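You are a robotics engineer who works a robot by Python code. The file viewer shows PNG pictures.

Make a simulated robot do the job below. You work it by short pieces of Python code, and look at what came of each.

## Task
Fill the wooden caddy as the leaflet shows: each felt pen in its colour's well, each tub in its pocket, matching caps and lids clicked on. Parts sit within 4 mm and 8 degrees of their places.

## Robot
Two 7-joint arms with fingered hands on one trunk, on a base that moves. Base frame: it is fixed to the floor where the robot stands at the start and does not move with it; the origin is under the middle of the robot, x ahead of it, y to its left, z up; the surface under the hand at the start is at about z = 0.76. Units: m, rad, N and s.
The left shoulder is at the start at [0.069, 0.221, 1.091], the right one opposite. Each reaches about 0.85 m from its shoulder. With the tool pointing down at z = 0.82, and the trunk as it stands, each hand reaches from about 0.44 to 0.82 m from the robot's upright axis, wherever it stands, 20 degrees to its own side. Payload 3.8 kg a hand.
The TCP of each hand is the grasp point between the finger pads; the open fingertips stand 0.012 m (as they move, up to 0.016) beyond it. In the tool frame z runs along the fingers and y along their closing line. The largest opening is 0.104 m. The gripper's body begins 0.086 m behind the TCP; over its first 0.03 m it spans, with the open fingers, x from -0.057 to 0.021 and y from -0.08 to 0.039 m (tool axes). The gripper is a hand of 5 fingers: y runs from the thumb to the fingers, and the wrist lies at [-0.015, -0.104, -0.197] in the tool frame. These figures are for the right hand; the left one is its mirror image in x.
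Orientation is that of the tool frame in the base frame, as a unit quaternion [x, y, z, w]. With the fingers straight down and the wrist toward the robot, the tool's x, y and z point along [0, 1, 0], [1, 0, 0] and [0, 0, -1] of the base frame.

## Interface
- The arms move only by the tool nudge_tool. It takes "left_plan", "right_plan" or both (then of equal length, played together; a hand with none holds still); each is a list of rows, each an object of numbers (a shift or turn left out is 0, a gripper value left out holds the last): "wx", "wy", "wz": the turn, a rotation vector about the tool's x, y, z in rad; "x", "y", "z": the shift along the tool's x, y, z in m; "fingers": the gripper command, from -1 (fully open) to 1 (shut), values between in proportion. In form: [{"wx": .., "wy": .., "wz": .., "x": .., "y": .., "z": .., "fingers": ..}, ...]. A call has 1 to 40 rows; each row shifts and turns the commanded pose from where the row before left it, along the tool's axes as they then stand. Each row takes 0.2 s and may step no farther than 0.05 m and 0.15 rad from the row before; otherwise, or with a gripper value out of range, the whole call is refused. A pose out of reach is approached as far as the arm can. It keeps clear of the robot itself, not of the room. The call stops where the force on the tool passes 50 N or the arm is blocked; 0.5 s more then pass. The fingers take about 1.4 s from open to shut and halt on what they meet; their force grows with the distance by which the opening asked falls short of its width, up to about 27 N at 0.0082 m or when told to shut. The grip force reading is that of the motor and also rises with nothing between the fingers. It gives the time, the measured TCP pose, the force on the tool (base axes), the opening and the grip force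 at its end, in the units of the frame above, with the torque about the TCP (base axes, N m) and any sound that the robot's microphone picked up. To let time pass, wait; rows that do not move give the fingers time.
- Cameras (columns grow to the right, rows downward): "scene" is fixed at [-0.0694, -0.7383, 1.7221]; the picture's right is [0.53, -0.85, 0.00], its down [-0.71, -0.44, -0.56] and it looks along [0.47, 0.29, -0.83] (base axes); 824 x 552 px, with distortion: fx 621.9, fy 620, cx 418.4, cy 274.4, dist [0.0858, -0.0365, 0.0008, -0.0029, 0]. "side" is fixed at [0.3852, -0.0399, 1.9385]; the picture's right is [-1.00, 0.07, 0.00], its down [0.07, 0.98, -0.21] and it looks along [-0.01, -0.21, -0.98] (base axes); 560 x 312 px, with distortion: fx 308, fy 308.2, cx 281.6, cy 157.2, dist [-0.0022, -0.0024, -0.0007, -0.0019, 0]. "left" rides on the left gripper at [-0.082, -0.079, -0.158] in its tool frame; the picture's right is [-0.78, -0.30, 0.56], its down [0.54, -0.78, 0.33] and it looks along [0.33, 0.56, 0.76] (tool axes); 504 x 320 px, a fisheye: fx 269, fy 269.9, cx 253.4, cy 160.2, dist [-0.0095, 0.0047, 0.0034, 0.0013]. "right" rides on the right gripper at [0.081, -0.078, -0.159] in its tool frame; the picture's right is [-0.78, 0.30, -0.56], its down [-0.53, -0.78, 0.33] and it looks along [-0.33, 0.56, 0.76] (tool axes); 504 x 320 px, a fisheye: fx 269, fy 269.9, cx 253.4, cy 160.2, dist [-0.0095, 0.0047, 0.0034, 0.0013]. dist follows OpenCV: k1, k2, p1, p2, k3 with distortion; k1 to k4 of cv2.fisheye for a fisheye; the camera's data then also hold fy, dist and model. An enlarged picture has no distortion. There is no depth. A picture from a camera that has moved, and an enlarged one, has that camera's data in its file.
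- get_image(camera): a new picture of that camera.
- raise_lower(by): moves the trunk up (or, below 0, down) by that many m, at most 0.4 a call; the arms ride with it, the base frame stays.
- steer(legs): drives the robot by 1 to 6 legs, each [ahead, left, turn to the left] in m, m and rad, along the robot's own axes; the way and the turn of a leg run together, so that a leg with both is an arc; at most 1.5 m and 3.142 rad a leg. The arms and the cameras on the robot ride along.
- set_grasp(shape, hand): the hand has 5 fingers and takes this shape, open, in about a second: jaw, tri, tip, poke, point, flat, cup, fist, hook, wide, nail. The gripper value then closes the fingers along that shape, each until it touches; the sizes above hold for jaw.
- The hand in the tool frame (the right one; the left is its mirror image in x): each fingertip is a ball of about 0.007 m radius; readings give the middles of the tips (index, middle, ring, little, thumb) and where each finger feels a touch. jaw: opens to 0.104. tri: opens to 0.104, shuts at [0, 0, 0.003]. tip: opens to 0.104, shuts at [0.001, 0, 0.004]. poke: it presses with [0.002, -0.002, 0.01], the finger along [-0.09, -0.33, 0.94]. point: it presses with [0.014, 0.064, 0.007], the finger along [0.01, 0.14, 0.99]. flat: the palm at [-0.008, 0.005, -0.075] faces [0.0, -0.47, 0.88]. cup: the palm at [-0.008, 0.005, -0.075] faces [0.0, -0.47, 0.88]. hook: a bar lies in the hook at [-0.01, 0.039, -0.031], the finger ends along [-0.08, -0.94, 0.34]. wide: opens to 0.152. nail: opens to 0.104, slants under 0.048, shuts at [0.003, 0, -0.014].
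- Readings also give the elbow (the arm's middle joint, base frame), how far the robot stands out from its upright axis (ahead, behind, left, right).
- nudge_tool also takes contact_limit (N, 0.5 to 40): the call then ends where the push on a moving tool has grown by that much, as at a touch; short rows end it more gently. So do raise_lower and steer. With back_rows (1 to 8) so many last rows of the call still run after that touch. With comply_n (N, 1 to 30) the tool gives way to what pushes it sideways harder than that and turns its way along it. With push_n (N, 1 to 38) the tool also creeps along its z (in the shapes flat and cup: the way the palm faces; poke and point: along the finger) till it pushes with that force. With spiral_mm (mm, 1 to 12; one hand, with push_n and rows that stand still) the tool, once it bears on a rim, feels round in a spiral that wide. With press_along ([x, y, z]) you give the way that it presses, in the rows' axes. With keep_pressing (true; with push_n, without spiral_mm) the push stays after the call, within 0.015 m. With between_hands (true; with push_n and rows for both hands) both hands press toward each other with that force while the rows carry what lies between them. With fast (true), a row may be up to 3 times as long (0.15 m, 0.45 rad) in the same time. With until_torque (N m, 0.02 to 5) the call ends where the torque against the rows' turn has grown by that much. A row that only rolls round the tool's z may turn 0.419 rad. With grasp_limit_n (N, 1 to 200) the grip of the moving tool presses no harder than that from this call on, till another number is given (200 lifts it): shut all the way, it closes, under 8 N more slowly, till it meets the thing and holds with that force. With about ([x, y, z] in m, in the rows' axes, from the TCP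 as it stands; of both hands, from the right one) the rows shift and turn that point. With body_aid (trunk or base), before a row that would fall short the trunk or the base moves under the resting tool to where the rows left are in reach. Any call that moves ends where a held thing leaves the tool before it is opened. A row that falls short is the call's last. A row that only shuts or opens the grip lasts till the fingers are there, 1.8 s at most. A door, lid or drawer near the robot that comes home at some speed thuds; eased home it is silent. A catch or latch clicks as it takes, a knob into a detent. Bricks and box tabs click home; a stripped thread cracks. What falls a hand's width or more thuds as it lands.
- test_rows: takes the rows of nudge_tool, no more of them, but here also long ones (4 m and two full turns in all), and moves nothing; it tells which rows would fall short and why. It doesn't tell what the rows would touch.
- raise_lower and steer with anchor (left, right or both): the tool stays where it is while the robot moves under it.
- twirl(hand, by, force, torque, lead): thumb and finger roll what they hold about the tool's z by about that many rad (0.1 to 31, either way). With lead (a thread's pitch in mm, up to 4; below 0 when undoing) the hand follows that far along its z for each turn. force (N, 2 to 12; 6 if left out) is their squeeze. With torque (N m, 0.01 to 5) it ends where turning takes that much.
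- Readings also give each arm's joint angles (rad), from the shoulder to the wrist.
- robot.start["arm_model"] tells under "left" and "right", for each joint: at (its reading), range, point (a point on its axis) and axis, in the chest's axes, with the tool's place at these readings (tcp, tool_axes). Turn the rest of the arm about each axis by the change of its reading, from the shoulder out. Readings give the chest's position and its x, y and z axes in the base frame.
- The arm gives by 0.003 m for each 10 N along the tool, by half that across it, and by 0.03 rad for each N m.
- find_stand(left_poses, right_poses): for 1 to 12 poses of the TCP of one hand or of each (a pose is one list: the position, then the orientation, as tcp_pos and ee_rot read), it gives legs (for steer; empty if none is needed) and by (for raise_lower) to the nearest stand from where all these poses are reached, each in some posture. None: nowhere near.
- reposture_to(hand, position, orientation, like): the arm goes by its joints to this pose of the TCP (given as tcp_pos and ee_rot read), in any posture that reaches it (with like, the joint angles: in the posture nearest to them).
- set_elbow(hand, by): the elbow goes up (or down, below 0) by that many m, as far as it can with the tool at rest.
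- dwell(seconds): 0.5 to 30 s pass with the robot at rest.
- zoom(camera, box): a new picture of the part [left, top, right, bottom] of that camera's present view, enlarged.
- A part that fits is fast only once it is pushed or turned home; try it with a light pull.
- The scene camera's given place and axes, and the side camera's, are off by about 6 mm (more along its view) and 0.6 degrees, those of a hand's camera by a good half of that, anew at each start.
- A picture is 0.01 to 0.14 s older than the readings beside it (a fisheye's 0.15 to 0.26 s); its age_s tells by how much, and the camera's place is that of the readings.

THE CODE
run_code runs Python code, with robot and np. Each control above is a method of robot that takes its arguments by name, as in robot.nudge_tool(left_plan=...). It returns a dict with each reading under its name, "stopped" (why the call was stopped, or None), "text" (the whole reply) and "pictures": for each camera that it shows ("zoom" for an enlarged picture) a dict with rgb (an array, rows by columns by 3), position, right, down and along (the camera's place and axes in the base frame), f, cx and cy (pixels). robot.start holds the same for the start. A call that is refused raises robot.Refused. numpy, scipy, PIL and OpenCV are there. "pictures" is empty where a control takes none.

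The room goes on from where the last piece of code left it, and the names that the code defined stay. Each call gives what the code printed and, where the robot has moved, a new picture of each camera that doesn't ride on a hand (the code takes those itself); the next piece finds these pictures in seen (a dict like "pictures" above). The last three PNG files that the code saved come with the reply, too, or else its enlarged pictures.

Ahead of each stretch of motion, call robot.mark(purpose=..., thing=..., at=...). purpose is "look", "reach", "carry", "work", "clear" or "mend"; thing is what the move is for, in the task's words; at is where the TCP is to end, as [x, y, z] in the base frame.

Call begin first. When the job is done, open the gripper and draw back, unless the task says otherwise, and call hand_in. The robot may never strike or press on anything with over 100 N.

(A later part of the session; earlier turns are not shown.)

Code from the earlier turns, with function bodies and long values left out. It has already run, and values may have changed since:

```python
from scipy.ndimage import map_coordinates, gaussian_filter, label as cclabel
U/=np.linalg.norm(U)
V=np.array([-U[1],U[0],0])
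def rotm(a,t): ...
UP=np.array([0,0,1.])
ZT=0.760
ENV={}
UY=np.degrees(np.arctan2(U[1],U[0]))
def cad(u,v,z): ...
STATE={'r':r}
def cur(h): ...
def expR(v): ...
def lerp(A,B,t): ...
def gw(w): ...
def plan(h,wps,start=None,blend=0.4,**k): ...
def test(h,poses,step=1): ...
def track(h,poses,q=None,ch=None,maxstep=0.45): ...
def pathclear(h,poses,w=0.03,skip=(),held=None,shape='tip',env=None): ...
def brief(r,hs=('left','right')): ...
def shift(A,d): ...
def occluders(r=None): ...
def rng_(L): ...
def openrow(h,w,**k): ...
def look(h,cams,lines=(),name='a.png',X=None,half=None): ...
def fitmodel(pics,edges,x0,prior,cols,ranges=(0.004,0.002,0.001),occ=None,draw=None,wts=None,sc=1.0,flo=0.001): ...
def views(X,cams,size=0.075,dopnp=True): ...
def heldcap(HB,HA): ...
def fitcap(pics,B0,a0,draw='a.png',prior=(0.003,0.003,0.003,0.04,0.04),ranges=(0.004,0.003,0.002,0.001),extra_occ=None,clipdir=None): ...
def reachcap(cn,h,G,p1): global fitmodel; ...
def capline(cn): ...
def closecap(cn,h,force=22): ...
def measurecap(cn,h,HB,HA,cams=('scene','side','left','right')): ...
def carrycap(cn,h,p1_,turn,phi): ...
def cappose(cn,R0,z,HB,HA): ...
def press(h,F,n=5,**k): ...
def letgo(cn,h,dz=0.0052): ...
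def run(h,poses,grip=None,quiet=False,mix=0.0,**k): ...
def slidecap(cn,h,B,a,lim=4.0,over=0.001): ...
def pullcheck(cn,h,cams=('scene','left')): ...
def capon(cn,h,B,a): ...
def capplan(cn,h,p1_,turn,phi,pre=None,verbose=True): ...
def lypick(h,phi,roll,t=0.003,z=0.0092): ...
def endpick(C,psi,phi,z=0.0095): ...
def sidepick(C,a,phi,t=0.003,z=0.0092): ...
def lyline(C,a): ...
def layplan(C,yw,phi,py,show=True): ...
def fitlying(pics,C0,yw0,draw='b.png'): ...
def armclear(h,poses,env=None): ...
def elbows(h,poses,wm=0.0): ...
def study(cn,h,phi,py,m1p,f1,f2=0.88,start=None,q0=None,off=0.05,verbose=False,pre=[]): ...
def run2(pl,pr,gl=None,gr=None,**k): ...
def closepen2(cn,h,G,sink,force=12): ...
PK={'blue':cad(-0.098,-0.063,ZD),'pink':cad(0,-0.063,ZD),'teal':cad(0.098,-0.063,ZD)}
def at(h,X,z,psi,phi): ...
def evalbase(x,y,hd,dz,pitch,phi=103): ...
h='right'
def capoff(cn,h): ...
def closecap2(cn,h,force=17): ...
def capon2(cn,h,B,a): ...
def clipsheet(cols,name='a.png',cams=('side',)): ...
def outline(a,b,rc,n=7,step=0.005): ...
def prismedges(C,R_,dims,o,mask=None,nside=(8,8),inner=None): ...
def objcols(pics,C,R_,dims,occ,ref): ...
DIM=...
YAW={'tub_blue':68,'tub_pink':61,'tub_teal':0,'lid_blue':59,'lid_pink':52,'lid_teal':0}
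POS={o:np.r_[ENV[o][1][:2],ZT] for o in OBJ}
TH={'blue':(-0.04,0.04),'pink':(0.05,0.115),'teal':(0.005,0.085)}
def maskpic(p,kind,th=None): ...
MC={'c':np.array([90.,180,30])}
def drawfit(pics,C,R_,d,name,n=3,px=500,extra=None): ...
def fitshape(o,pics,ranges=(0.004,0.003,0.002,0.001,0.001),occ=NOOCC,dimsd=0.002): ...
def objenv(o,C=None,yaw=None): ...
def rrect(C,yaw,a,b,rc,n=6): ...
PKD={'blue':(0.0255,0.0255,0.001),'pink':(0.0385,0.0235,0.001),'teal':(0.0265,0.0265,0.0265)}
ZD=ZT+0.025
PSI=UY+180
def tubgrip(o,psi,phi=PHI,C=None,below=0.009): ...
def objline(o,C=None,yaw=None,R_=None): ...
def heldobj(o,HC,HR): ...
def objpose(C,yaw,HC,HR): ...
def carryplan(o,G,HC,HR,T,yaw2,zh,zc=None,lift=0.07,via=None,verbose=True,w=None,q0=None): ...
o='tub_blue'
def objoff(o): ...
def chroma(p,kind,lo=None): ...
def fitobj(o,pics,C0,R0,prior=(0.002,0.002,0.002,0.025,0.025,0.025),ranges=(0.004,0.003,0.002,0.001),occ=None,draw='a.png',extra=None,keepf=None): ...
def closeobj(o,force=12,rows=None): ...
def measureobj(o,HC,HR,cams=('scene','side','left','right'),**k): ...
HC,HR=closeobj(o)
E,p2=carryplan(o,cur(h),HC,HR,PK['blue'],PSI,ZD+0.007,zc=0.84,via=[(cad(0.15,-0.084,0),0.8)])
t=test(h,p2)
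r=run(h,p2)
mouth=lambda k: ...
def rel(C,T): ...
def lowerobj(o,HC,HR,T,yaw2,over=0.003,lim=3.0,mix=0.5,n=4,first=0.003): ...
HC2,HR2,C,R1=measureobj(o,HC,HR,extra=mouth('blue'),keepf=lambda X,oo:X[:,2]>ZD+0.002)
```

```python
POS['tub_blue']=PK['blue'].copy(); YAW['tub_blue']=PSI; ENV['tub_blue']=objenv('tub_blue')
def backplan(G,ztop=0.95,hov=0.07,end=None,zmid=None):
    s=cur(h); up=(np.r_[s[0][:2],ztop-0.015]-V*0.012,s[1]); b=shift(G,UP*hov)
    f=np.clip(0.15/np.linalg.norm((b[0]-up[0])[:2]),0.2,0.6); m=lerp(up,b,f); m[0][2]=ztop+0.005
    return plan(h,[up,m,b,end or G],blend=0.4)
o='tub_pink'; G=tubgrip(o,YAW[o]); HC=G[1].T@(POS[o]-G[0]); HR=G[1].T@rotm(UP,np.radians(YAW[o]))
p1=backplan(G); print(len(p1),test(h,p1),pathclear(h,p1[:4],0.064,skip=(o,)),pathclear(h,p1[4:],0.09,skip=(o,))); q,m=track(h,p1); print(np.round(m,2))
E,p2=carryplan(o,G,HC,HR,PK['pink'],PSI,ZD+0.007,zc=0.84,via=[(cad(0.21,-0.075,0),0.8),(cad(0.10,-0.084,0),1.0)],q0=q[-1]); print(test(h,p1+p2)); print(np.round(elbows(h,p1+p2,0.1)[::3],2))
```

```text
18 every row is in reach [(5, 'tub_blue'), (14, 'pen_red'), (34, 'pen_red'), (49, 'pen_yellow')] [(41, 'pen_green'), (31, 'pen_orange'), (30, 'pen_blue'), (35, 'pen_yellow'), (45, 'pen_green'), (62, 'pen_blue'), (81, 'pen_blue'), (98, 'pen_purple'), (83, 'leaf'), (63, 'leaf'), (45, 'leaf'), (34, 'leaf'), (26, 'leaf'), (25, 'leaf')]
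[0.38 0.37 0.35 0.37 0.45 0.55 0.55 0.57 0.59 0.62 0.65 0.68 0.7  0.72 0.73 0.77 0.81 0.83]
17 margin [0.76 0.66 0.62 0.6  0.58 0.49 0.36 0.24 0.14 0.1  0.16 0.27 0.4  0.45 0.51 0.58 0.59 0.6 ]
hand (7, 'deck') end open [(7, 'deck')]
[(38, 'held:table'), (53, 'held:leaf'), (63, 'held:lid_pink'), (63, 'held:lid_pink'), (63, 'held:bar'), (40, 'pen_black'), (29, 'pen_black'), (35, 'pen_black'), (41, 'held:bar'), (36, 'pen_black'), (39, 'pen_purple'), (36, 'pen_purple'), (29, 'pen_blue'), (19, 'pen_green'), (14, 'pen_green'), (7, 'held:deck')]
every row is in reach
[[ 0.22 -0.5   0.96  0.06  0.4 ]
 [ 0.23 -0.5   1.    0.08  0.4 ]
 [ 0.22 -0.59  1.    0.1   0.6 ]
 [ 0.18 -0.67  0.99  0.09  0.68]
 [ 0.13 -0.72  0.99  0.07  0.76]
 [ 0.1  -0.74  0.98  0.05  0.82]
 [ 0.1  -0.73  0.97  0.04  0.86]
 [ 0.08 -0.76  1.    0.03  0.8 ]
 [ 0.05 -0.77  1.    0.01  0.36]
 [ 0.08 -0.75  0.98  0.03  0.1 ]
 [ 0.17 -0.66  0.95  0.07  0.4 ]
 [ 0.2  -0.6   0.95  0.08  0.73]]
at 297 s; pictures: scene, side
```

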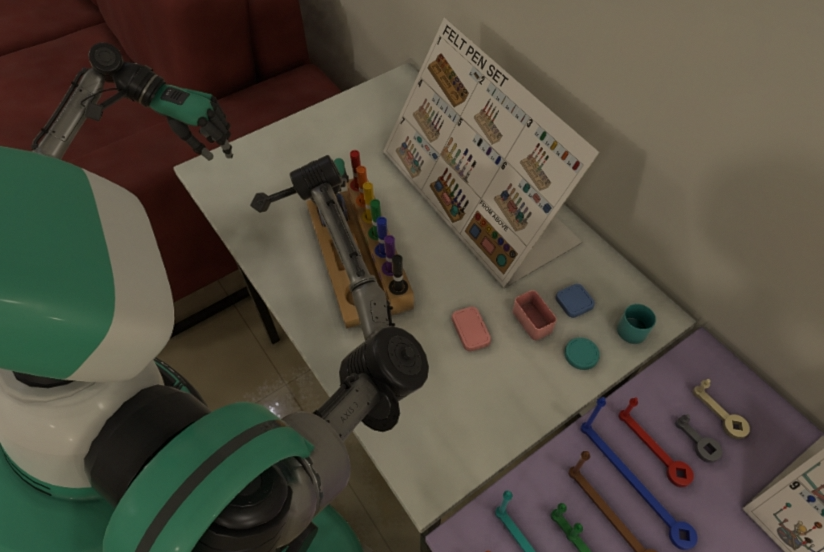

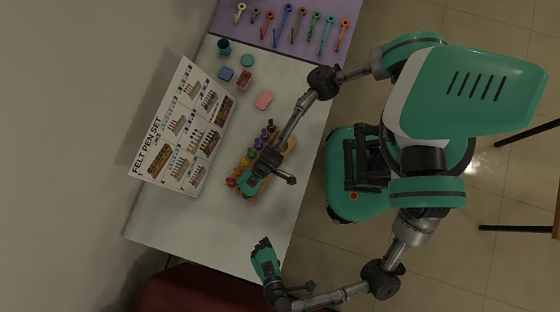

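```python
robot.mark(purpose='clear',thing='blue tub',at=list(map(float,cur(h)[0]+UP*0.12)))
r=openrow(h,0.064); brief(r,(h,))
p1=backplan(G); assert test(h,p1).startswith('every')
robot.mark(purpose='reach',thing='pink tub',at=list(map(float,G[0])))
r=run(h,p1,grip=[gw(0.064)]*3+[gw(0.090)]*(len(p1)-3)); assert not r['stopped']
objoff(o)
def checkplaced(o,cams=('scene','side','left'),zmin=None,draw='b.png'):
    C0=POS[o]; R0=rotm(UP,np.radians(YAW[o])); S=views(C0+UP*DIM[o][3]*0.7,cams,0.06); zmin=ZD+0.002 if zmin is None else zmin
    C,R1=fitobj(o,S,C0,R0,prior=(0.002,0.002,0.002,0.01,0.01,0.025),ranges=(0.003,0.002,0.001),keepf=lambda X,oo:X[:,2]>zmin,draw=draw); top=C+R1@UP*DIM[o][3]
    print(o,'top rel. pocket (U,V,z)',rel(top,PK[o.split('_')[1]])); return top,R1
TOP={}; TOP['blue']=checkplaced('tub_blue')
S=look('right',['scene','side','right'],objline(o),X=POS[o]+UP*0.03,half={'scene':46,'side':26,'right':95})
```

```text
t 298.8 stopped: None
right [0.4961, -0.1775, 0.8054] [0.335, 0.936, -0.033, 0.101] F [-0.9, -0.3, 0.4] T [-0.01, -0.01, -0.02] w 0.0634 gf 0.0 q [1.229, -0.01, -1.103, 1.276, 0.634, -1.159, 0.058] tips [0.0004, 0.0388, 0.0041] [-0.0002, -0.0399, 0.003]
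  > left_mean force: [0.08, -0.05, 0.05]
  > right_mean force: [0.03, 0.07, 0.22]
  > right joints allow a turn about the tool's z of: [1.396, -1.047]
t 302.8 stopped: None
right [0.4979, -0.6122, 0.793] [0.25, 0.963, -0.027, 0.1] F [-0.7, 0.5, 0.0] T [-0.03, -0.02, 0.02] w 0.088 gf 0.1 q [0.949, 0.803, -0.576, 1.386, 1.377, -1.206, -1.011] tips [-0.001, 0.0512, 0.0046] [-0.001, -0.0529, 0.0032]
  > right joints allow a turn about the tool's z of: [4.189, -1.571]
C-M before [-0.1761  1.4635  1.4985] err mm [-0.8621 -0.6932 -0.9457] deg [-0.045   0.1548  0.0533]
axis in tool (measured) [-0.1128  0.7308  3.0848] (commanded) [-0.0808 -0.3458  3.747 ] tips [[-0.001, 0.0512, 0.0046], [-0.001, -0.0529, 0.0032]] heights [28.1533 29.7316]
left 14 true-read at TCP mm [ 0.0215  0.0759 -2.1849] rot deg [-0.1141  0.1042 -0.0042] rms 0.17911944568111637
tub_blue n {'scene': 27, 'side': 31, 'left': 30} inl 0.97 float {'left': [-0.2, -0.2, 0.0]} shift mm [ 0.2 -1.   0.1] rot deg [ 0.  -0.2 -0.3] tilt 0.2 yaw 50.9
tub_blue top rel. pocket (U,V,z) [ 0.7  0.6 41.6]
at 303 s; pictures: scene, side, b.png, a.png
```

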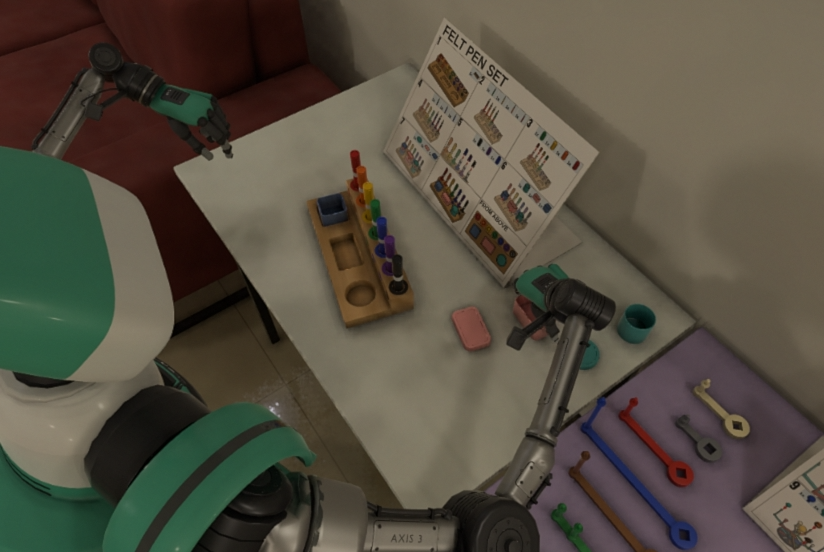

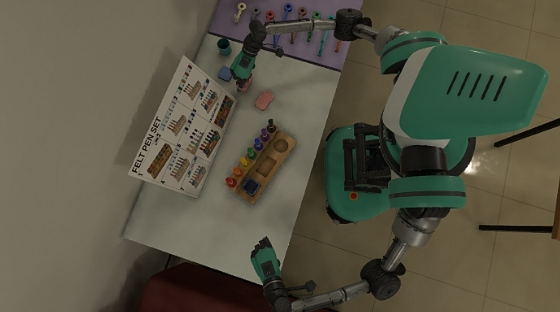

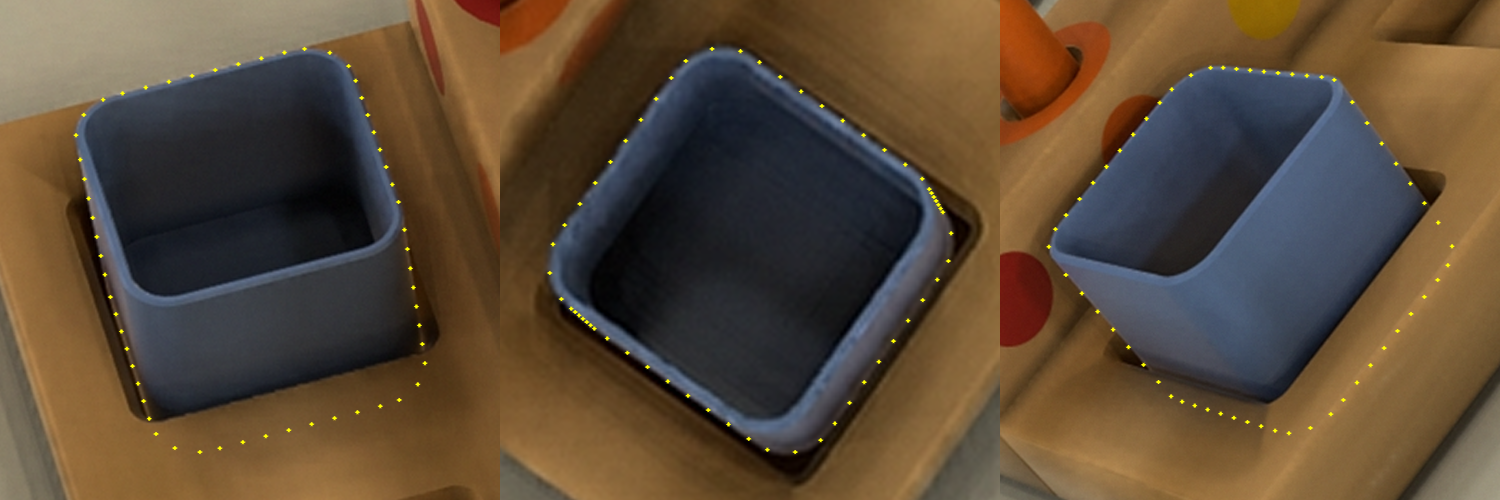

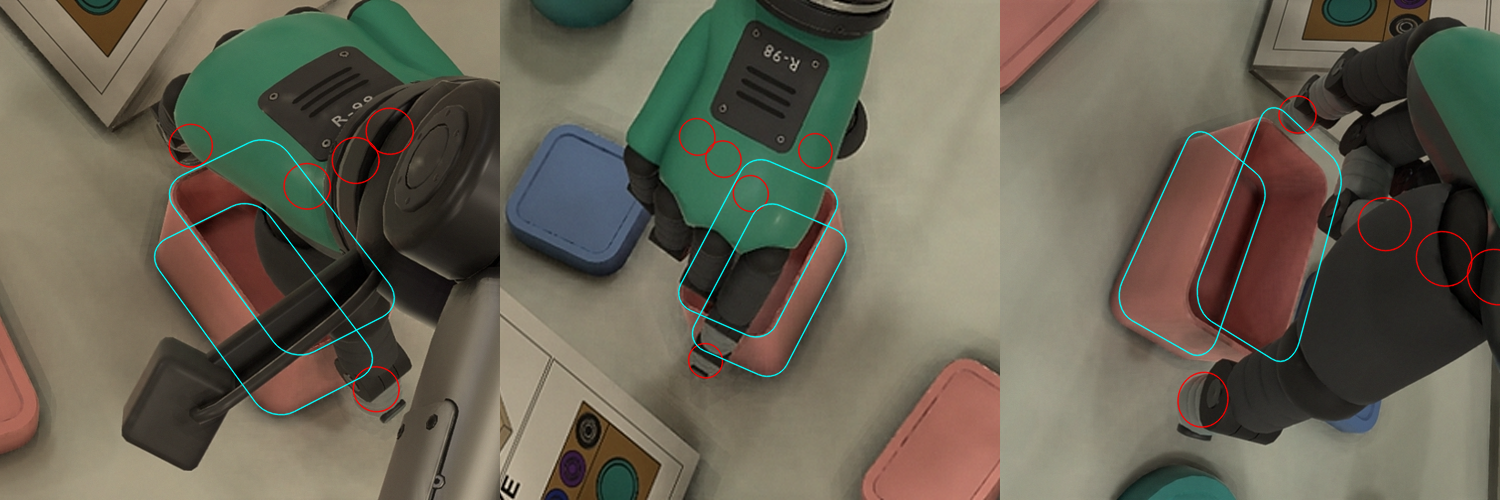

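```python
HC,HR=closeobj(o)
HC2,HR2,C,R1=measureobj(o,HC,HR,cams=('scene','side','right'))
E,p2=carryplan(o,cur(h),HC,HR,PK['pink'],PSI,ZD+0.007,zc=0.84,via=[(cad(0.205,-0.062,0),0.8),(cad(0.10,-0.082,0),1.0)]); t=test(h,p2); print(t)
```

```text
t 304.5 stopped: None
right [0.4981, -0.6121, 0.7928] [0.251, 0.962, -0.027, 0.101] F [-0.3, -0.5, -0.5] T [0.0, 0.02, 0.0] w 0.0684 gf 12.1 q [0.949, 0.803, -0.576, 1.386, 1.375, -1.204, -1.009] tips [0.0001, 0.041, 0.0039] [-0.0007, -0.0415, 0.0032]
  > left_mean force: [-0.2, 0.04, 0.16]
  > right_mean force: [-0.03, -0.07, 0.04]
  > right_touch: [[0.0005, 0.0365, 0.0039], -, -, -, [0.0006, -0.0362, 0.0027]]
  > right joints allow a turn about the tool's z of: [4.189, -1.571]
tip separation 0.0825 heights [28.4645 29.4185]
right 9 true-read at TCP mm [-1.1509  0.8748 -0.544 ] rot deg [0.0218 0.0033 0.0359] rms 0.1522410989190135
tub_pink n {'scene': 27, 'side': 33, 'right': 40} inl 0.89 float {'right': [-0.3, 0.1, -0.0]} shift mm [ 0.2 -1.  -1. ] rot deg [ 0.2 -0.6  0.5] tilt 0.6 yaw 61.3
16 margin [0.76 0.66 0.62 0.6  0.58 0.47 0.33 0.22 0.14 0.16 0.26 0.38 0.45 0.5  0.58 0.59 0.6 ]
hand (6, 'deck') end open [(6, 'deck')]
[(40, 'held:table'), (55, 'held:leaf'), (63, 'held:lid_pink'), (64, 'held:lid_pink'), (56, 'pen_black'), (31, 'pen_black'), (23, 'pen_black'), (31, 'held:bar'), (31, 'pen_black'), (32, 'pen_black'), (32, 'pen_purple'), (27, 'pen_blue'), (19, 'pen_green'), (14, 'pen_green'), (7, 'held:deck')]
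every row is in reach
at 304 s; pictures: scene, side, a.png
```

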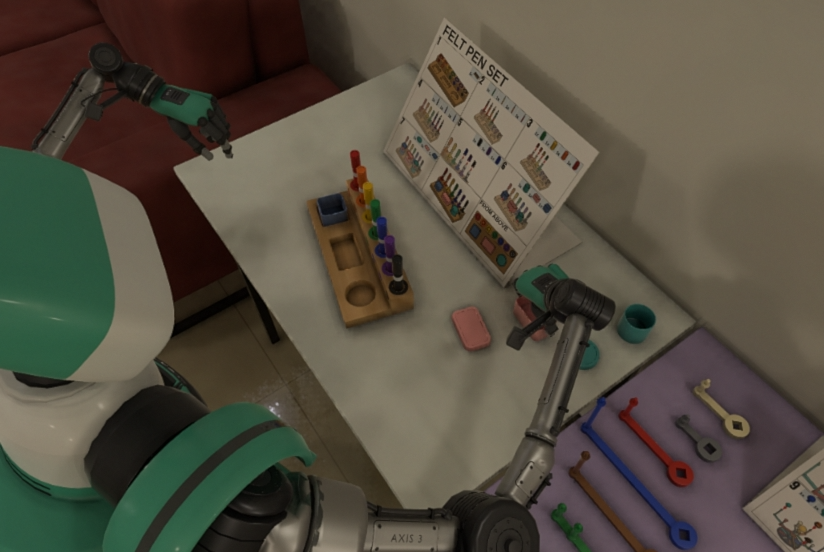

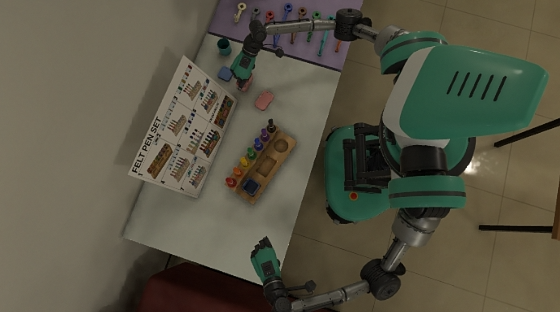

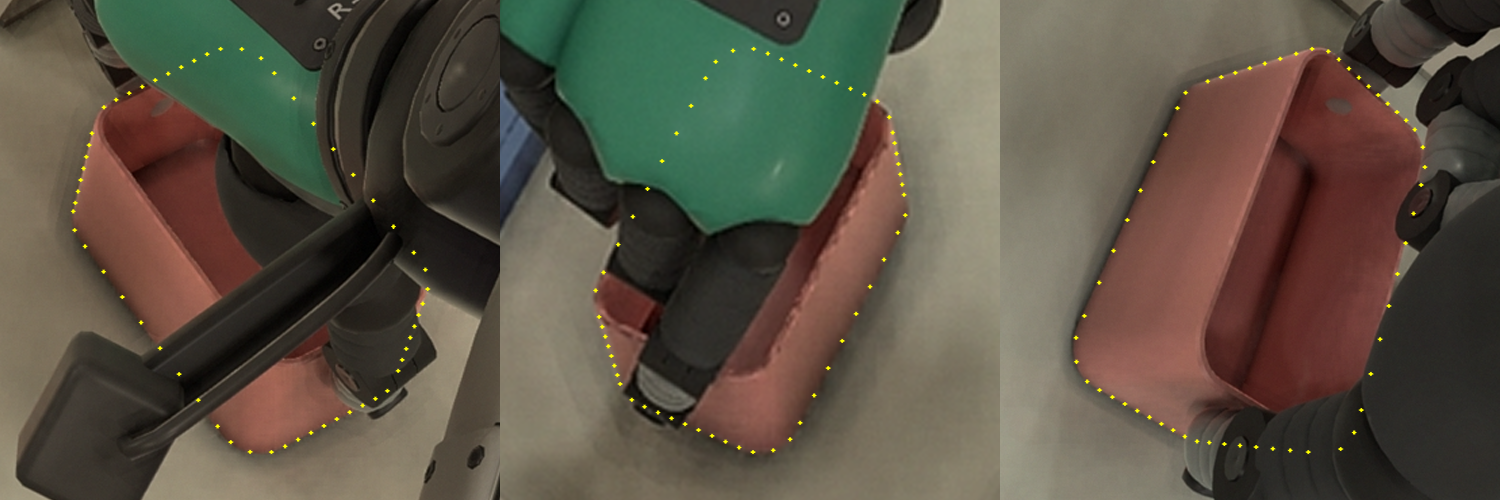

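```python
robot.mark(purpose='carry',thing='pink tub',at=list(map(float,E[0]-UP*0.022)))
r=run(h,p2); assert not r['stopped']
HC2,HR2,C,R1=measureobj(o,HC,HR,extra=mouth('pink'))
P,R_=cur(h); print('bottom rel. pocket (U,V,z): seen',rel(C,PK['pink']),'read',rel(P+R_@HC,PK['pink']))
```

```text
t 308.1 stopped: None
right [0.4314, -0.2526, 0.8258] [0.328, 0.939, -0.035, 0.098] F [-1.1, 0.4, -0.7] T [0.01, -0.01, 0.03] w 0.0683 gf 11.8 q [1.084, 0.276, -1.012, 1.759, 0.648, -1.337, 0.089] tips [0.0001, 0.041, 0.0039] [-0.0007, -0.0415, 0.0032]
  > right_touch: [[0.0005, 0.0373, 0.0038], -, -, -, [0.0001, -0.0364, 0.0028]]
  > right joints allow a turn about the tool's z of: [1.571, -2.094]
C-M before [0.7744 0.1663 0.8233] err mm [-1.2266  1.0205  1.001 ] deg [0.0291 0.0541 0.3814]
left 14 true-read at TCP mm [ 0.0436 -0.1196 -2.3524] rot deg [-0.098   0.0846 -0.006 ] rms 0.19839062998121657
right 3 true-read at TCP mm [0.8332 1.3982 1.5499] rot deg [-0.0691 -0.0168  0.0785] rms 0.38903034362153815
tub_pink n {'scene': 6, 'side': 6, 'left': 44, 'right': 34} inl 0.97 float {'left': [-0.8, 0.3, -0.6], 'right': [0.1, -0.0, 0.6]} shift mm [-0.1 -1.4  1.2] rot deg [-0.2  0.4 -0.2] tilt 0.5 yaw 51.3
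bottom rel. pocket (U,V,z): seen [ 1.1 -0.9 24.2] read [-0.  -1.6 23. ]
at 308 s; pictures: scene, side, a.png
```

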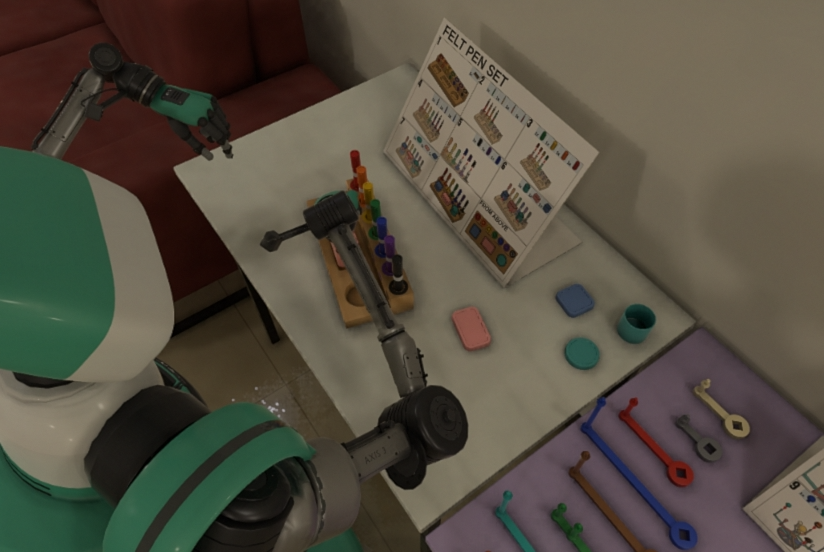

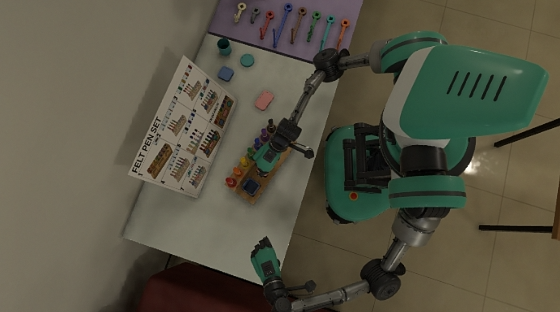

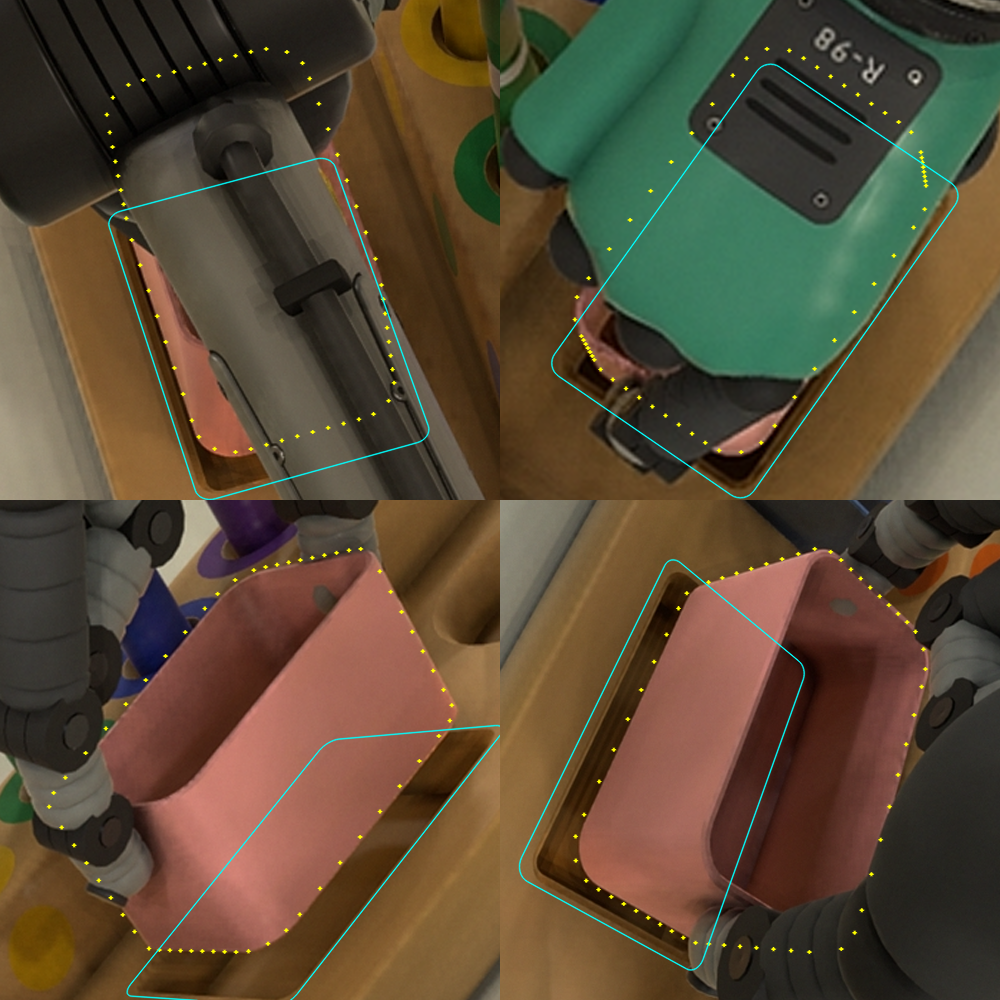

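```python
d=lowerobj(o,HC,HR,PK['pink'],PSI,mix=0.2)
HC2,HR2,C,R1=measureobj(o,HC,HR,extra=mouth('pink'),keepf=lambda X,oo:X[:,2]>ZD+0.002,cams=('scene','left','right')); print(rel(C,PK['pink']))
if abs(d[2])<2.5:
    POS['tub_pink']=PK['pink'].copy(); YAW['tub_pink']=PSI; ENV['tub_pink']=objenv('tub_pink')
    o='tub_teal'
    for psi in (10,20,30):
        YAW[o]=psi; ENV[o]=objenv(o); G=tubgrip(o,psi); HCp=G[1].T@(POS[o]-G[0]); HRp=G[1].T@rotm(UP,np.radians(psi))
        p1=backplan(G); q,m=track(h,p1); print(psi,len(p1),test(h,p1),min(pathclear(h,p1[1:4],0.088,skip=(o,))),pathclear(h,p1[4:],0.068,skip=(o,)),np.round(m,2))
        if q is not None:
            E,p2=carryplan(o,G,HCp,HRp,PK['teal'],PSI,ZD+0.007,zc=0.83,via=[(cad(0.20,-0.062,0),0.95)],q0=q[-1]); print(test(h,p1+p2)); print(np.round(elbows(h,p1+p2,0.1)[len(p1)-1],2))
```

```text
t 310.0 stopped: stopped in row 5 (right hand): the force on the tool changed by as much as was asked; the commanded pose now lies on the row's line, as far along as the tool got
right [0.4332, -0.2551, 0.8046] [0.333, 0.937, -0.036, 0.098] F [0.2, 0.0, 0.2] T [-0.04, -0.04, -0.02] w 0.0679 gf 11.9 q [1.051, 0.279, -1.03, 1.74, 0.614, -1.295, 0.091] tips [0.0001, 0.041, 0.0039] [-0.0004, -0.0412, 0.0032]
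  > right_touch: [[0.0, 0.0376, 0.0045], -, -, -, [-0.001, -0.037, 0.0028]]
  > right joints allow a turn about the tool's z of: [1.745, -2.094]
  > stopped in row 5 (right hand): the force on the tool changed by as much as was asked; the commanded pose now lies on the row's line, as far along as the tool got
C-M before [ 0.2231 -0.8547 -0.2741] err mm [ 0.5734 -1.4795  4.801 ] deg [-0.0301  0.0493 -0.243 ]
bottom rel. target (U,V,z) [0.8 1.4 1.8]
left 14 true-read at TCP mm [ 0.3247  0.1643 -2.6621] rot deg [-0.1256  0.1078  0.0123] rms 0.2070963140630494
right 3 true-read at TCP mm [-0.2291  0.9234 -0.882 ] rot deg [0.0049 0.0545 0.0279] rms 0.19767402498146017
tub_pink n {'scene': 7, 'left': 18, 'right': 16} inl 0.95 float {'left': [-0.1, -0.0, 0.1], 'right': [-0.2, 0.3, -0.2]} shift mm [-0.3  0.2 -1.5] rot deg [ 0.1 -0.4  0.1] tilt 0.4 yaw 51.0
[0.8 1.  0.3]
10 20 every row is in reach (14, 'pen_green') [(34, 'pen_green'), (28, 'pen_green'), (37, 'pen_black'), (53, 'pen_black'), (81, 'pen_black'), (106, 'leaf'), (78, 'leaf'), (51, 'leaf'), (35, 'leaf'), (50, 'leaf'), (73, 'leaf'), (94, 'other'), (63, 'other'), (42, 'other'), (41, 'other'), (38, 'other')] [0.68 0.62 0.54 0.46 0.43 0.43 0.45 0.47 0.51 0.54 0.59 0.63 0.68 0.72 0.77 0.82 0.76 0.64 0.61 0.6 ]
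18 margin [0.61 0.64 0.79 0.83 0.79 0.75 0.72 0.6  0.49 0.39 0.29 0.21 0.15 0.13 0.21 0.32 0.38 0.39 0.41]
hand (9, 'pen_purple') end open [(9, 'pen_purple')]
[(39, 'held:table'), (57, 'held:other'), (61, 'held:lid_teal'), (60, 'held:lid_teal'), (61, 'held:lid_teal'), (70, 'held:table'), (62, 'held:lid_pink'), (60, 'held:lid_pink'), (60, 'held:lid_pink'), (59, 'pen_black'), (36, 'pen_black'), (33, 'pen_black'), (31, 'held:bar'), (21, 'pen_black'), (22, 'pen_purple'), (11, 'pen_purple'), (7, 'held:deck')]
every row is in reach
[ 0.14 -0.71  0.99  0.07  0.6 ]
20 20 every row is in reach (14, 'pen_green') [(34, 'pen_green'), (28, 'pen_green'), (37, 'pen_black'), (55, 'pen_black'), (83, 'pen_black'), (108, 'leaf'), (81, 'leaf'), (54, 'leaf'), (35, 'leaf'), (48, 'leaf'), (70, 'leaf'), (89, 'other'), (58, 'other'), (36, 'other'), (35, 'other'), (35, 'other')] [0.68 0.62 0.54 0.46 0.44 0.44 0.46 0.49 0.53 0.57 0.62 0.66 0.7  0.75 0.79 0.84 0.69 0.57 0.54 0.52]
18 margin [0.54 0.57 0.73 0.85 0.81 0.78 0.75 0.62 0.51 0.4  0.3  0.22 0.15 0.13 0.21 0.32 0.38 0.39 0.41]
hand (9, 'pen_purple') end open [(9, 'pen_purple')]
[(39, 'held:table'), (56, 'other'), (61, 'held:lid_teal'), (60, 'held:lid_teal'), (61, 'held:lid_teal'), (70, 'held:table'), (62, 'held:lid_pink'), (60, 'held:lid_pink'), (60, 'held:lid_pink'), (58, 'pen_black'), (36, 'pen_black'), (33, 'pen_black'), (31, 'held:bar'), (21, 'pen_black'), (22, 'pen_purple'), (11, 'pen_purple'), (7, 'held:deck')]
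every row is in reach
[ 0.14 -0.71  1.    0.07  0.52]
30 20 every row is in reach (14, 'pen_green') [(35, 'pen_green'), (28, 'pen_green'), (38, 'pen_black'), (57, 'pen_black'), (86, 'pen_black'), (111, 'leaf'), (84, 'leaf'), (57, 'leaf'), (37, 'leaf'), (47, 'leaf'), (69, 'leaf'), (86, 'other'), (54, 'other'), (30, 'other'), (28, 'other'), (28, 'other')] [0.68 0.62 0.54 0.47 0.44 0.46 0.48 0.51 0.55 0.59 0.64 0.68 0.72 0.76 0.8  0.79 0.6  0.45 0.42 0.4 ]
18 margin [0.42 0.45 0.64 0.75 0.71 0.68 0.64 0.61 0.53 0.42 0.32 0.23 0.16 0.13 0.21 0.32 0.38 0.39 0.41]
hand (9, 'pen_purple') end open [(9, 'pen_purple')]
[(36, 'other'), (53, 'other'), (61, 'held:lid_teal'), (60, 'held:lid_teal'), (61, 'held:lid_teal'), (70, 'held:table'), (62, 'held:lid_pink'), (60, 'held:lid_pink'), (60, 'held:lid_pink'), (57, 'pen_black'), (36, 'pen_black'), (34, 'pen_black'), (31, 'held:bar'), (21, 'pen_black'), (22, 'pen_purple'), (11, 'pen_purple'), (7, 'held:deck')]
every row is in reach
[ 0.15 -0.7   1.    0.08  0.4 ]
at 310 s; pictures: scene, side, a.png
```

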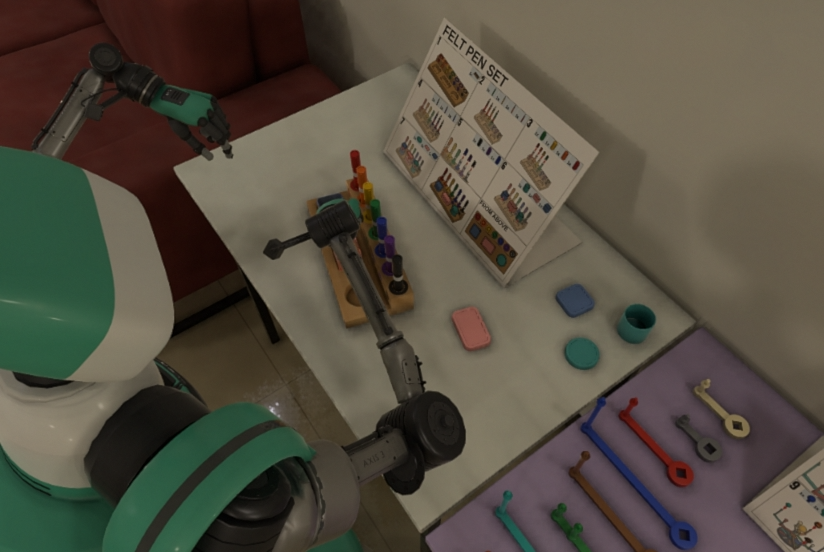

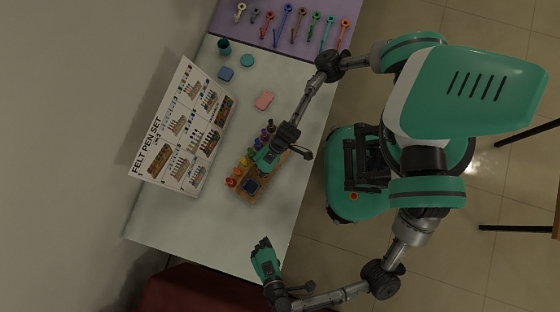

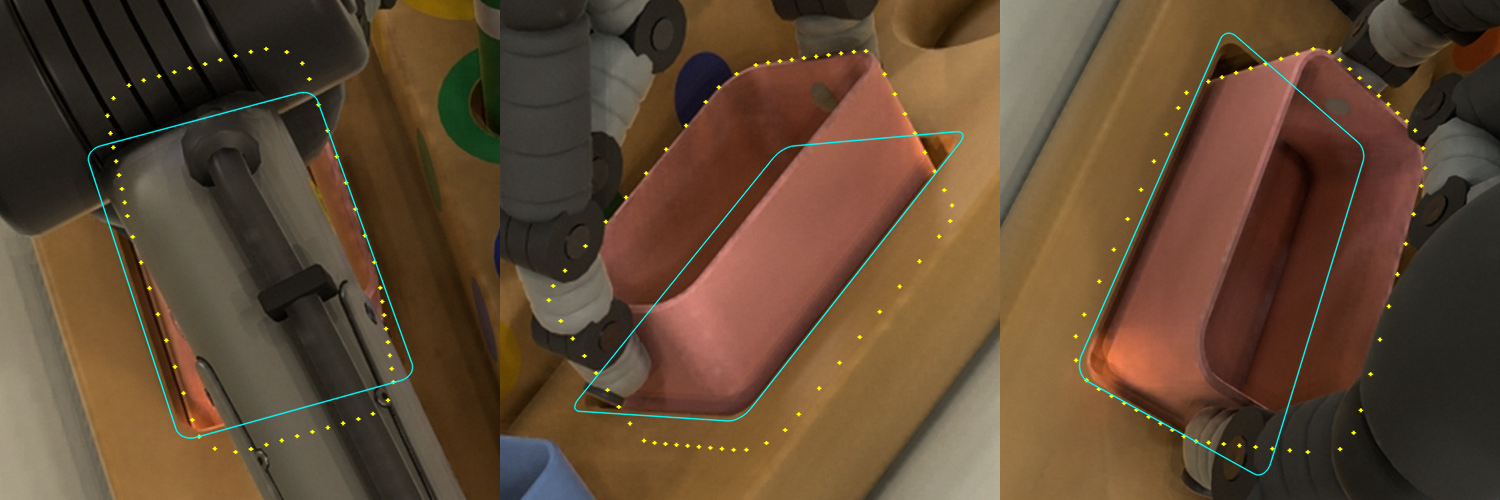

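```python
o='tub_teal'; YAW[o]=18; ENV[o]=objenv(o); G=tubgrip(o,18,104)
robot.mark(purpose='clear',thing='pink tub',at=list(map(float,cur(h)[0]+UP*0.12)))
r=openrow(h,0.087); brief(r,(h,))
p1=backplan(G); assert test(h,p1).startswith('every'); print(min(pathclear(h,p1[1:4],0.087,skip=(o,))),min(pathclear(h,p1[4:],0.068,skip=(o,))))
robot.mark(purpose='reach',thing='teal tub',at=list(map(float,G[0])))
r=run(h,p1,grip=[gw(0.087)]*4+[gw(0.068)]*(len(p1)-4)); assert not r['stopped']
objoff(o)
TOP['pink']=checkplaced('tub_pink')
S=look('right',['scene','side','right'],objline(o),X=POS[o]+UP*0.03,half={'scene':46,'side':26,'right':80})
```

```text
t 311.5 stopped: None
right [0.4333, -0.255, 0.8045] [0.333, 0.937, -0.036, 0.098] F [-0.3, 1.2, -0.5] T [0.02, 0.05, 0.01] w 0.0859 gf 0.1 q [1.051, 0.279, -1.03, 1.74, 0.613, -1.293, 0.091] tips [-0.0001, 0.0515, 0.0032] [-0.0001, -0.0526, 0.0028]
  > left_mean force: [0.05, 0.14, 0.1]
  > right_mean force: [-0.08, -0.12, 0.22]
  > right joints allow a turn about the tool's z of: [1.745, -2.094]
(14, 'pen_green') (28, 'pen_green')
t 316.1 stopped: None
right [0.5727, -0.7673, 0.8032] [0.584, 0.803, -0.071, 0.098] F [-0.2, 0.1, 0.0] T [-0.02, -0.02, 0.0] w 0.0706 gf 0.0 q [1.143, 0.684, -0.506, 0.942, 0.929, -1.045, -0.571] tips [0.0005, 0.0408, 0.0033] [-0.0002, -0.042, 0.0027]
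  > right joints allow a turn about the tool's z of: [1.92, -0.349]
C-M before [-0.1316  1.37   -0.8002] err mm [-0.8529 -0.474  -0.6323] deg [ 0.1048  0.0076 -0.0517]
axis in tool (measured) [0.4773 0.6566 2.9566] (commanded) [0.548  0.3975 2.7977] tips [[0.0005, 0.0408, 0.0033], [-0.0002, -0.042, 0.0027]] heights [39.4455 40.1598]
left 14 true-read at TCP mm [ 0.0555 -0.0649 -2.1342] rot deg [-0.1136  0.095  -0.0094] rms 0.21761494653211869
tub_pink n {'scene': 28, 'side': 29, 'left': 27} inl 0.98 float {'left': [-0.3, 0.1, -0.3]} shift mm [ 0.1 -1.1  1.1] rot deg [ 0.2  0.  -0.1] tilt 0.2 yaw 51.1
tub_pink top rel. pocket (U,V,z) [ 0.9  0.8 40.6]
at 316 s; pictures: scene, side, b.png, a.png
```

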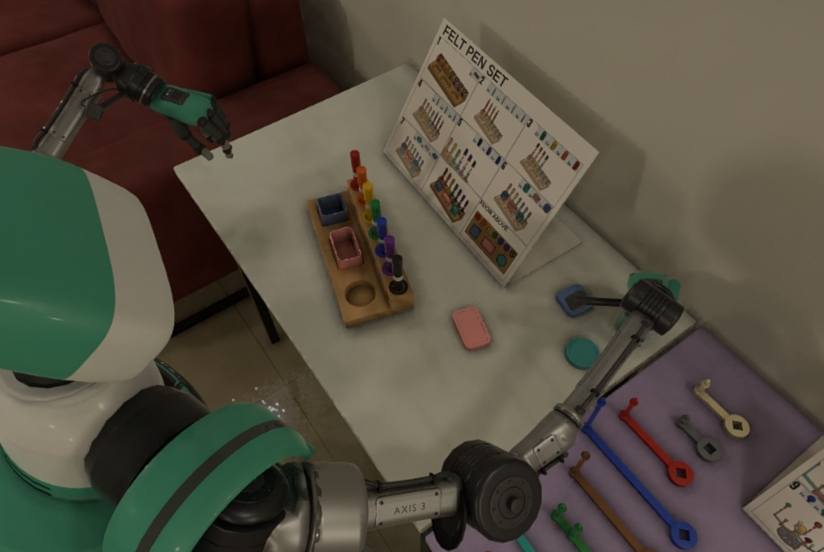

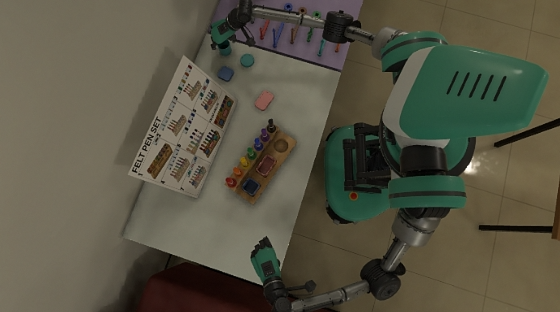

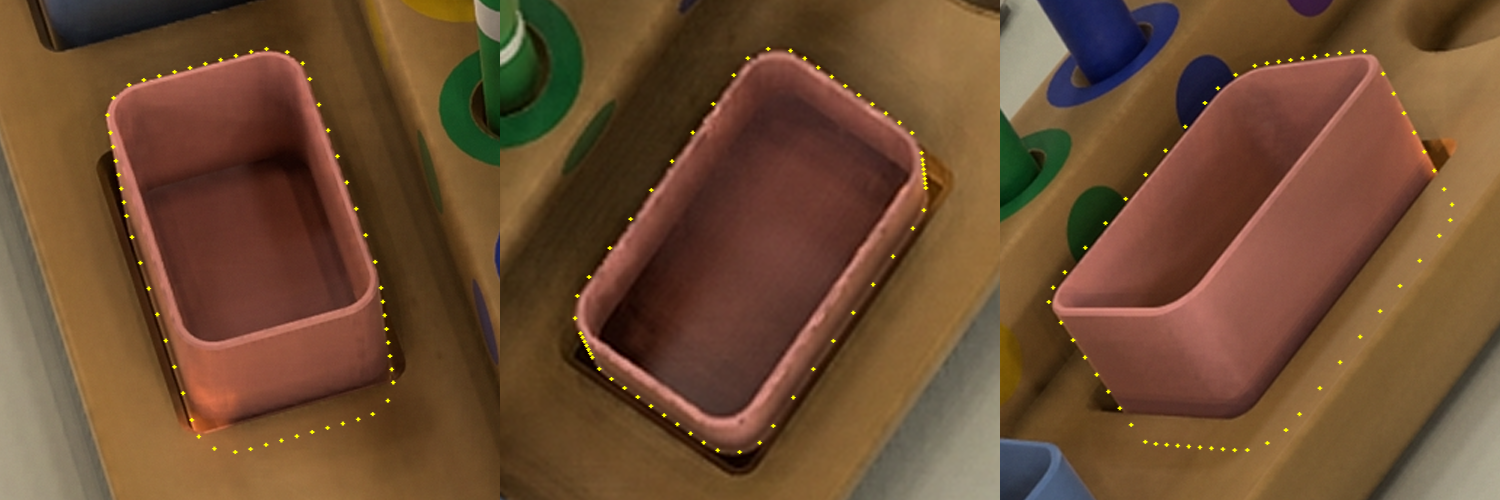

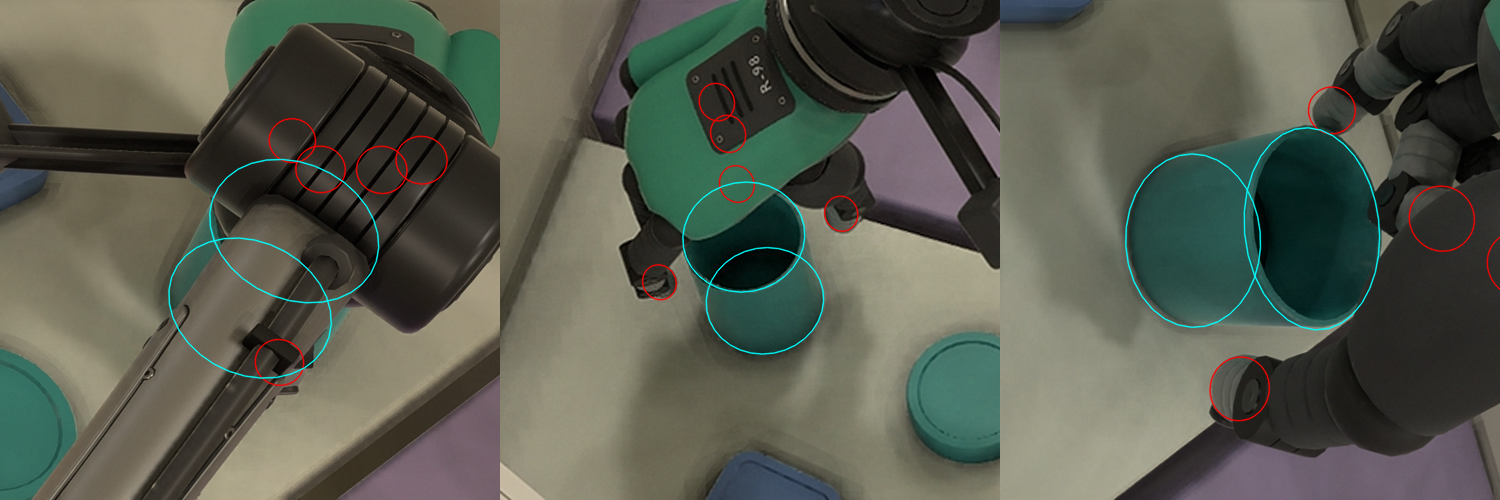

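```python
HC,HR=closeobj(o)
HC2,HR2,C,R1=measureobj(o,HC,HR,cams=('side','right'))
E,p2=carryplan(o,cur(h),HC,HR,PK['teal'],PSI,ZD+0.007,zc=0.83,via=[(cad(0.20,-0.062,0),0.95)]); t=test(h,p2); print(t)
```

```text
t 318.2 stopped: None
right [0.5727, -0.7673, 0.8031] [0.584, 0.803, -0.071, 0.098] F [-0.3, 0.8, 0.2] T [0.0, -0.02, -0.02] w 0.044 gf 12.6 q [1.143, 0.684, -0.506, 0.942, 0.929, -1.045, -0.569] tips [-0.0006, 0.0274, 0.0033] [-0.0007, -0.0331, 0.0032]
  > left_mean force: [0.0, 0.01, -0.03]
  > right_mean force: [-0.1, 0.12, -0.08]
  > right_touch: [[-0.0002, 0.022, 0.0037], -, -, -, [-0.0001, -0.0276, 0.0031]]
  > right joints allow a turn about the tool's z of: [1.92, -0.349]
tip separation 0.0605 heights [39.6038 39.6985]
too few 0
tub_teal n {'side': 31, 'right': 42} inl 0.89 float {'right': [0.1, -0.6, 1.0]} shift mm [-0.6  0.9 -0.1] rot deg [ 0.5  0.9 -0. ] tilt 1.0 yaw 18.0
18 margin [0.6  0.63 0.78 0.76 0.71 0.67 0.64 0.59 0.48 0.37 0.28 0.19 0.13 0.12 0.2  0.32 0.38 0.39 0.4 ]
hand (11, 'pen_purple') end open [(11, 'pen_purple')]
[(39, 'held:table'), (56, 'held:other'), (61, 'held:lid_teal'), (60, 'held:lid_teal'), (61, 'held:lid_teal'), (70, 'held:table'), (62, 'held:lid_pink'), (60, 'held:lid_pink'), (60, 'held:lid_pink'), (56, 'pen_black'), (35, 'pen_black'), (33, 'pen_black'), (32, 'held:bar'), (22, 'pen_black'), (23, 'pen_purple'), (13, 'pen_purple'), (7, 'held:deck')]
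every row is in reach
at 318 s; pictures: scene, side, a.png
```

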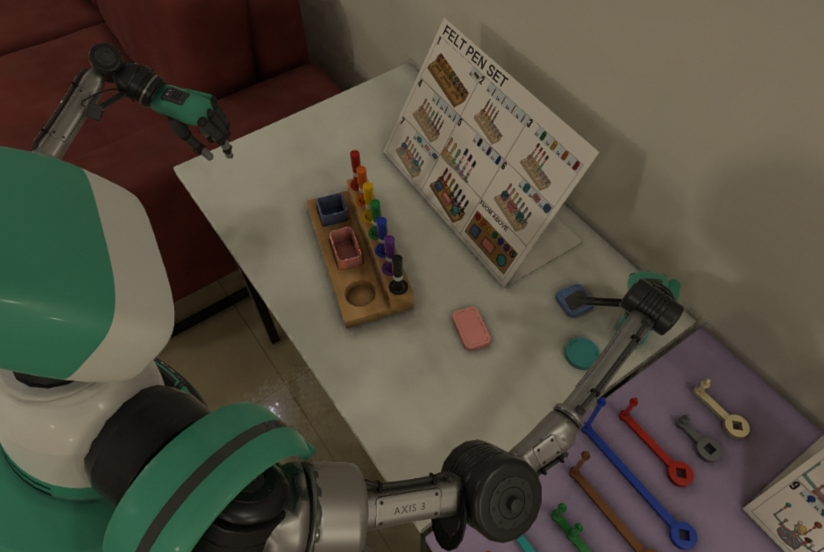

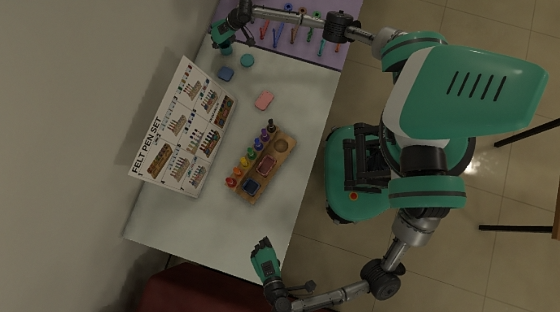

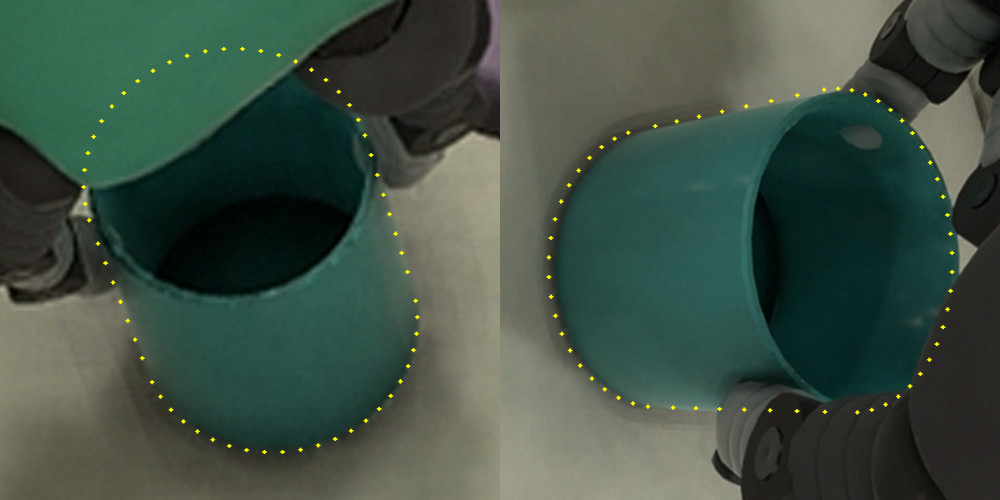

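```python
robot.mark(purpose='carry',thing='teal tub',at=list(map(float,E[0]-UP*0.022)))
r=run(h,p2); assert not r['stopped']
HC2,HR2,C,R1=measureobj(o,HC,HR,extra=mouth('teal'))
P,R_=cur(h); print('bottom rel. pocket (U,V,z): seen',rel(C,PK['teal']),'read',rel(P+R_@HC,PK['teal']))
```

```text
t 322.2 stopped: None
right [0.3748, -0.3281, 0.834] [0.329, 0.937, -0.04, 0.114] F [0.0, 0.1, 0.5] T [-0.03, 0.0, 0.01] w 0.0434 gf 11.8 q [0.904, 0.52, -0.881, 2.122, 0.648, -1.424, 0.075] tips [-0.0006, 0.0274, 0.0033] [-0.0011, -0.033, 0.0033]
  > right_touch: [[0.0001, 0.0232, 0.0041], -, -, -, [0.0002, -0.0282, 0.003]]
  > right joints allow a turn about the tool's z of: [1.745, -3.491]
C-M before [0.2951 0.6289 0.2501] err mm [ 1.7195  0.1326 -1.1015] deg [-0.0013  0.0337  0.1745]
left 14 true-read at TCP mm [ 0.0795 -0.0781 -2.271 ] rot deg [-0.0974  0.0818 -0.0066] rms 0.19869169236202114
right 8 true-read at TCP mm [0.9571 0.7298 2.2969] rot deg [-0.0242 -0.0213  0.004 ] rms 0.21076665734394998
tub_teal n {'scene': 11, 'side': 5, 'left': 45, 'right': 40} inl 0.91 float {'left': [-0.1, -0.1, -0.4], 'right': [0.3, -0.3, 0.4]} shift mm [-1.7 -0.7  2.4] rot deg [0.2 0.3 0. ] tilt 0.4 yaw 51.4
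bottom rel. pocket (U,V,z): seen [ 0.5  0.4 23.3] read [-1.2  1.2 20.9]
at 322 s; pictures: scene, side, a.png
```

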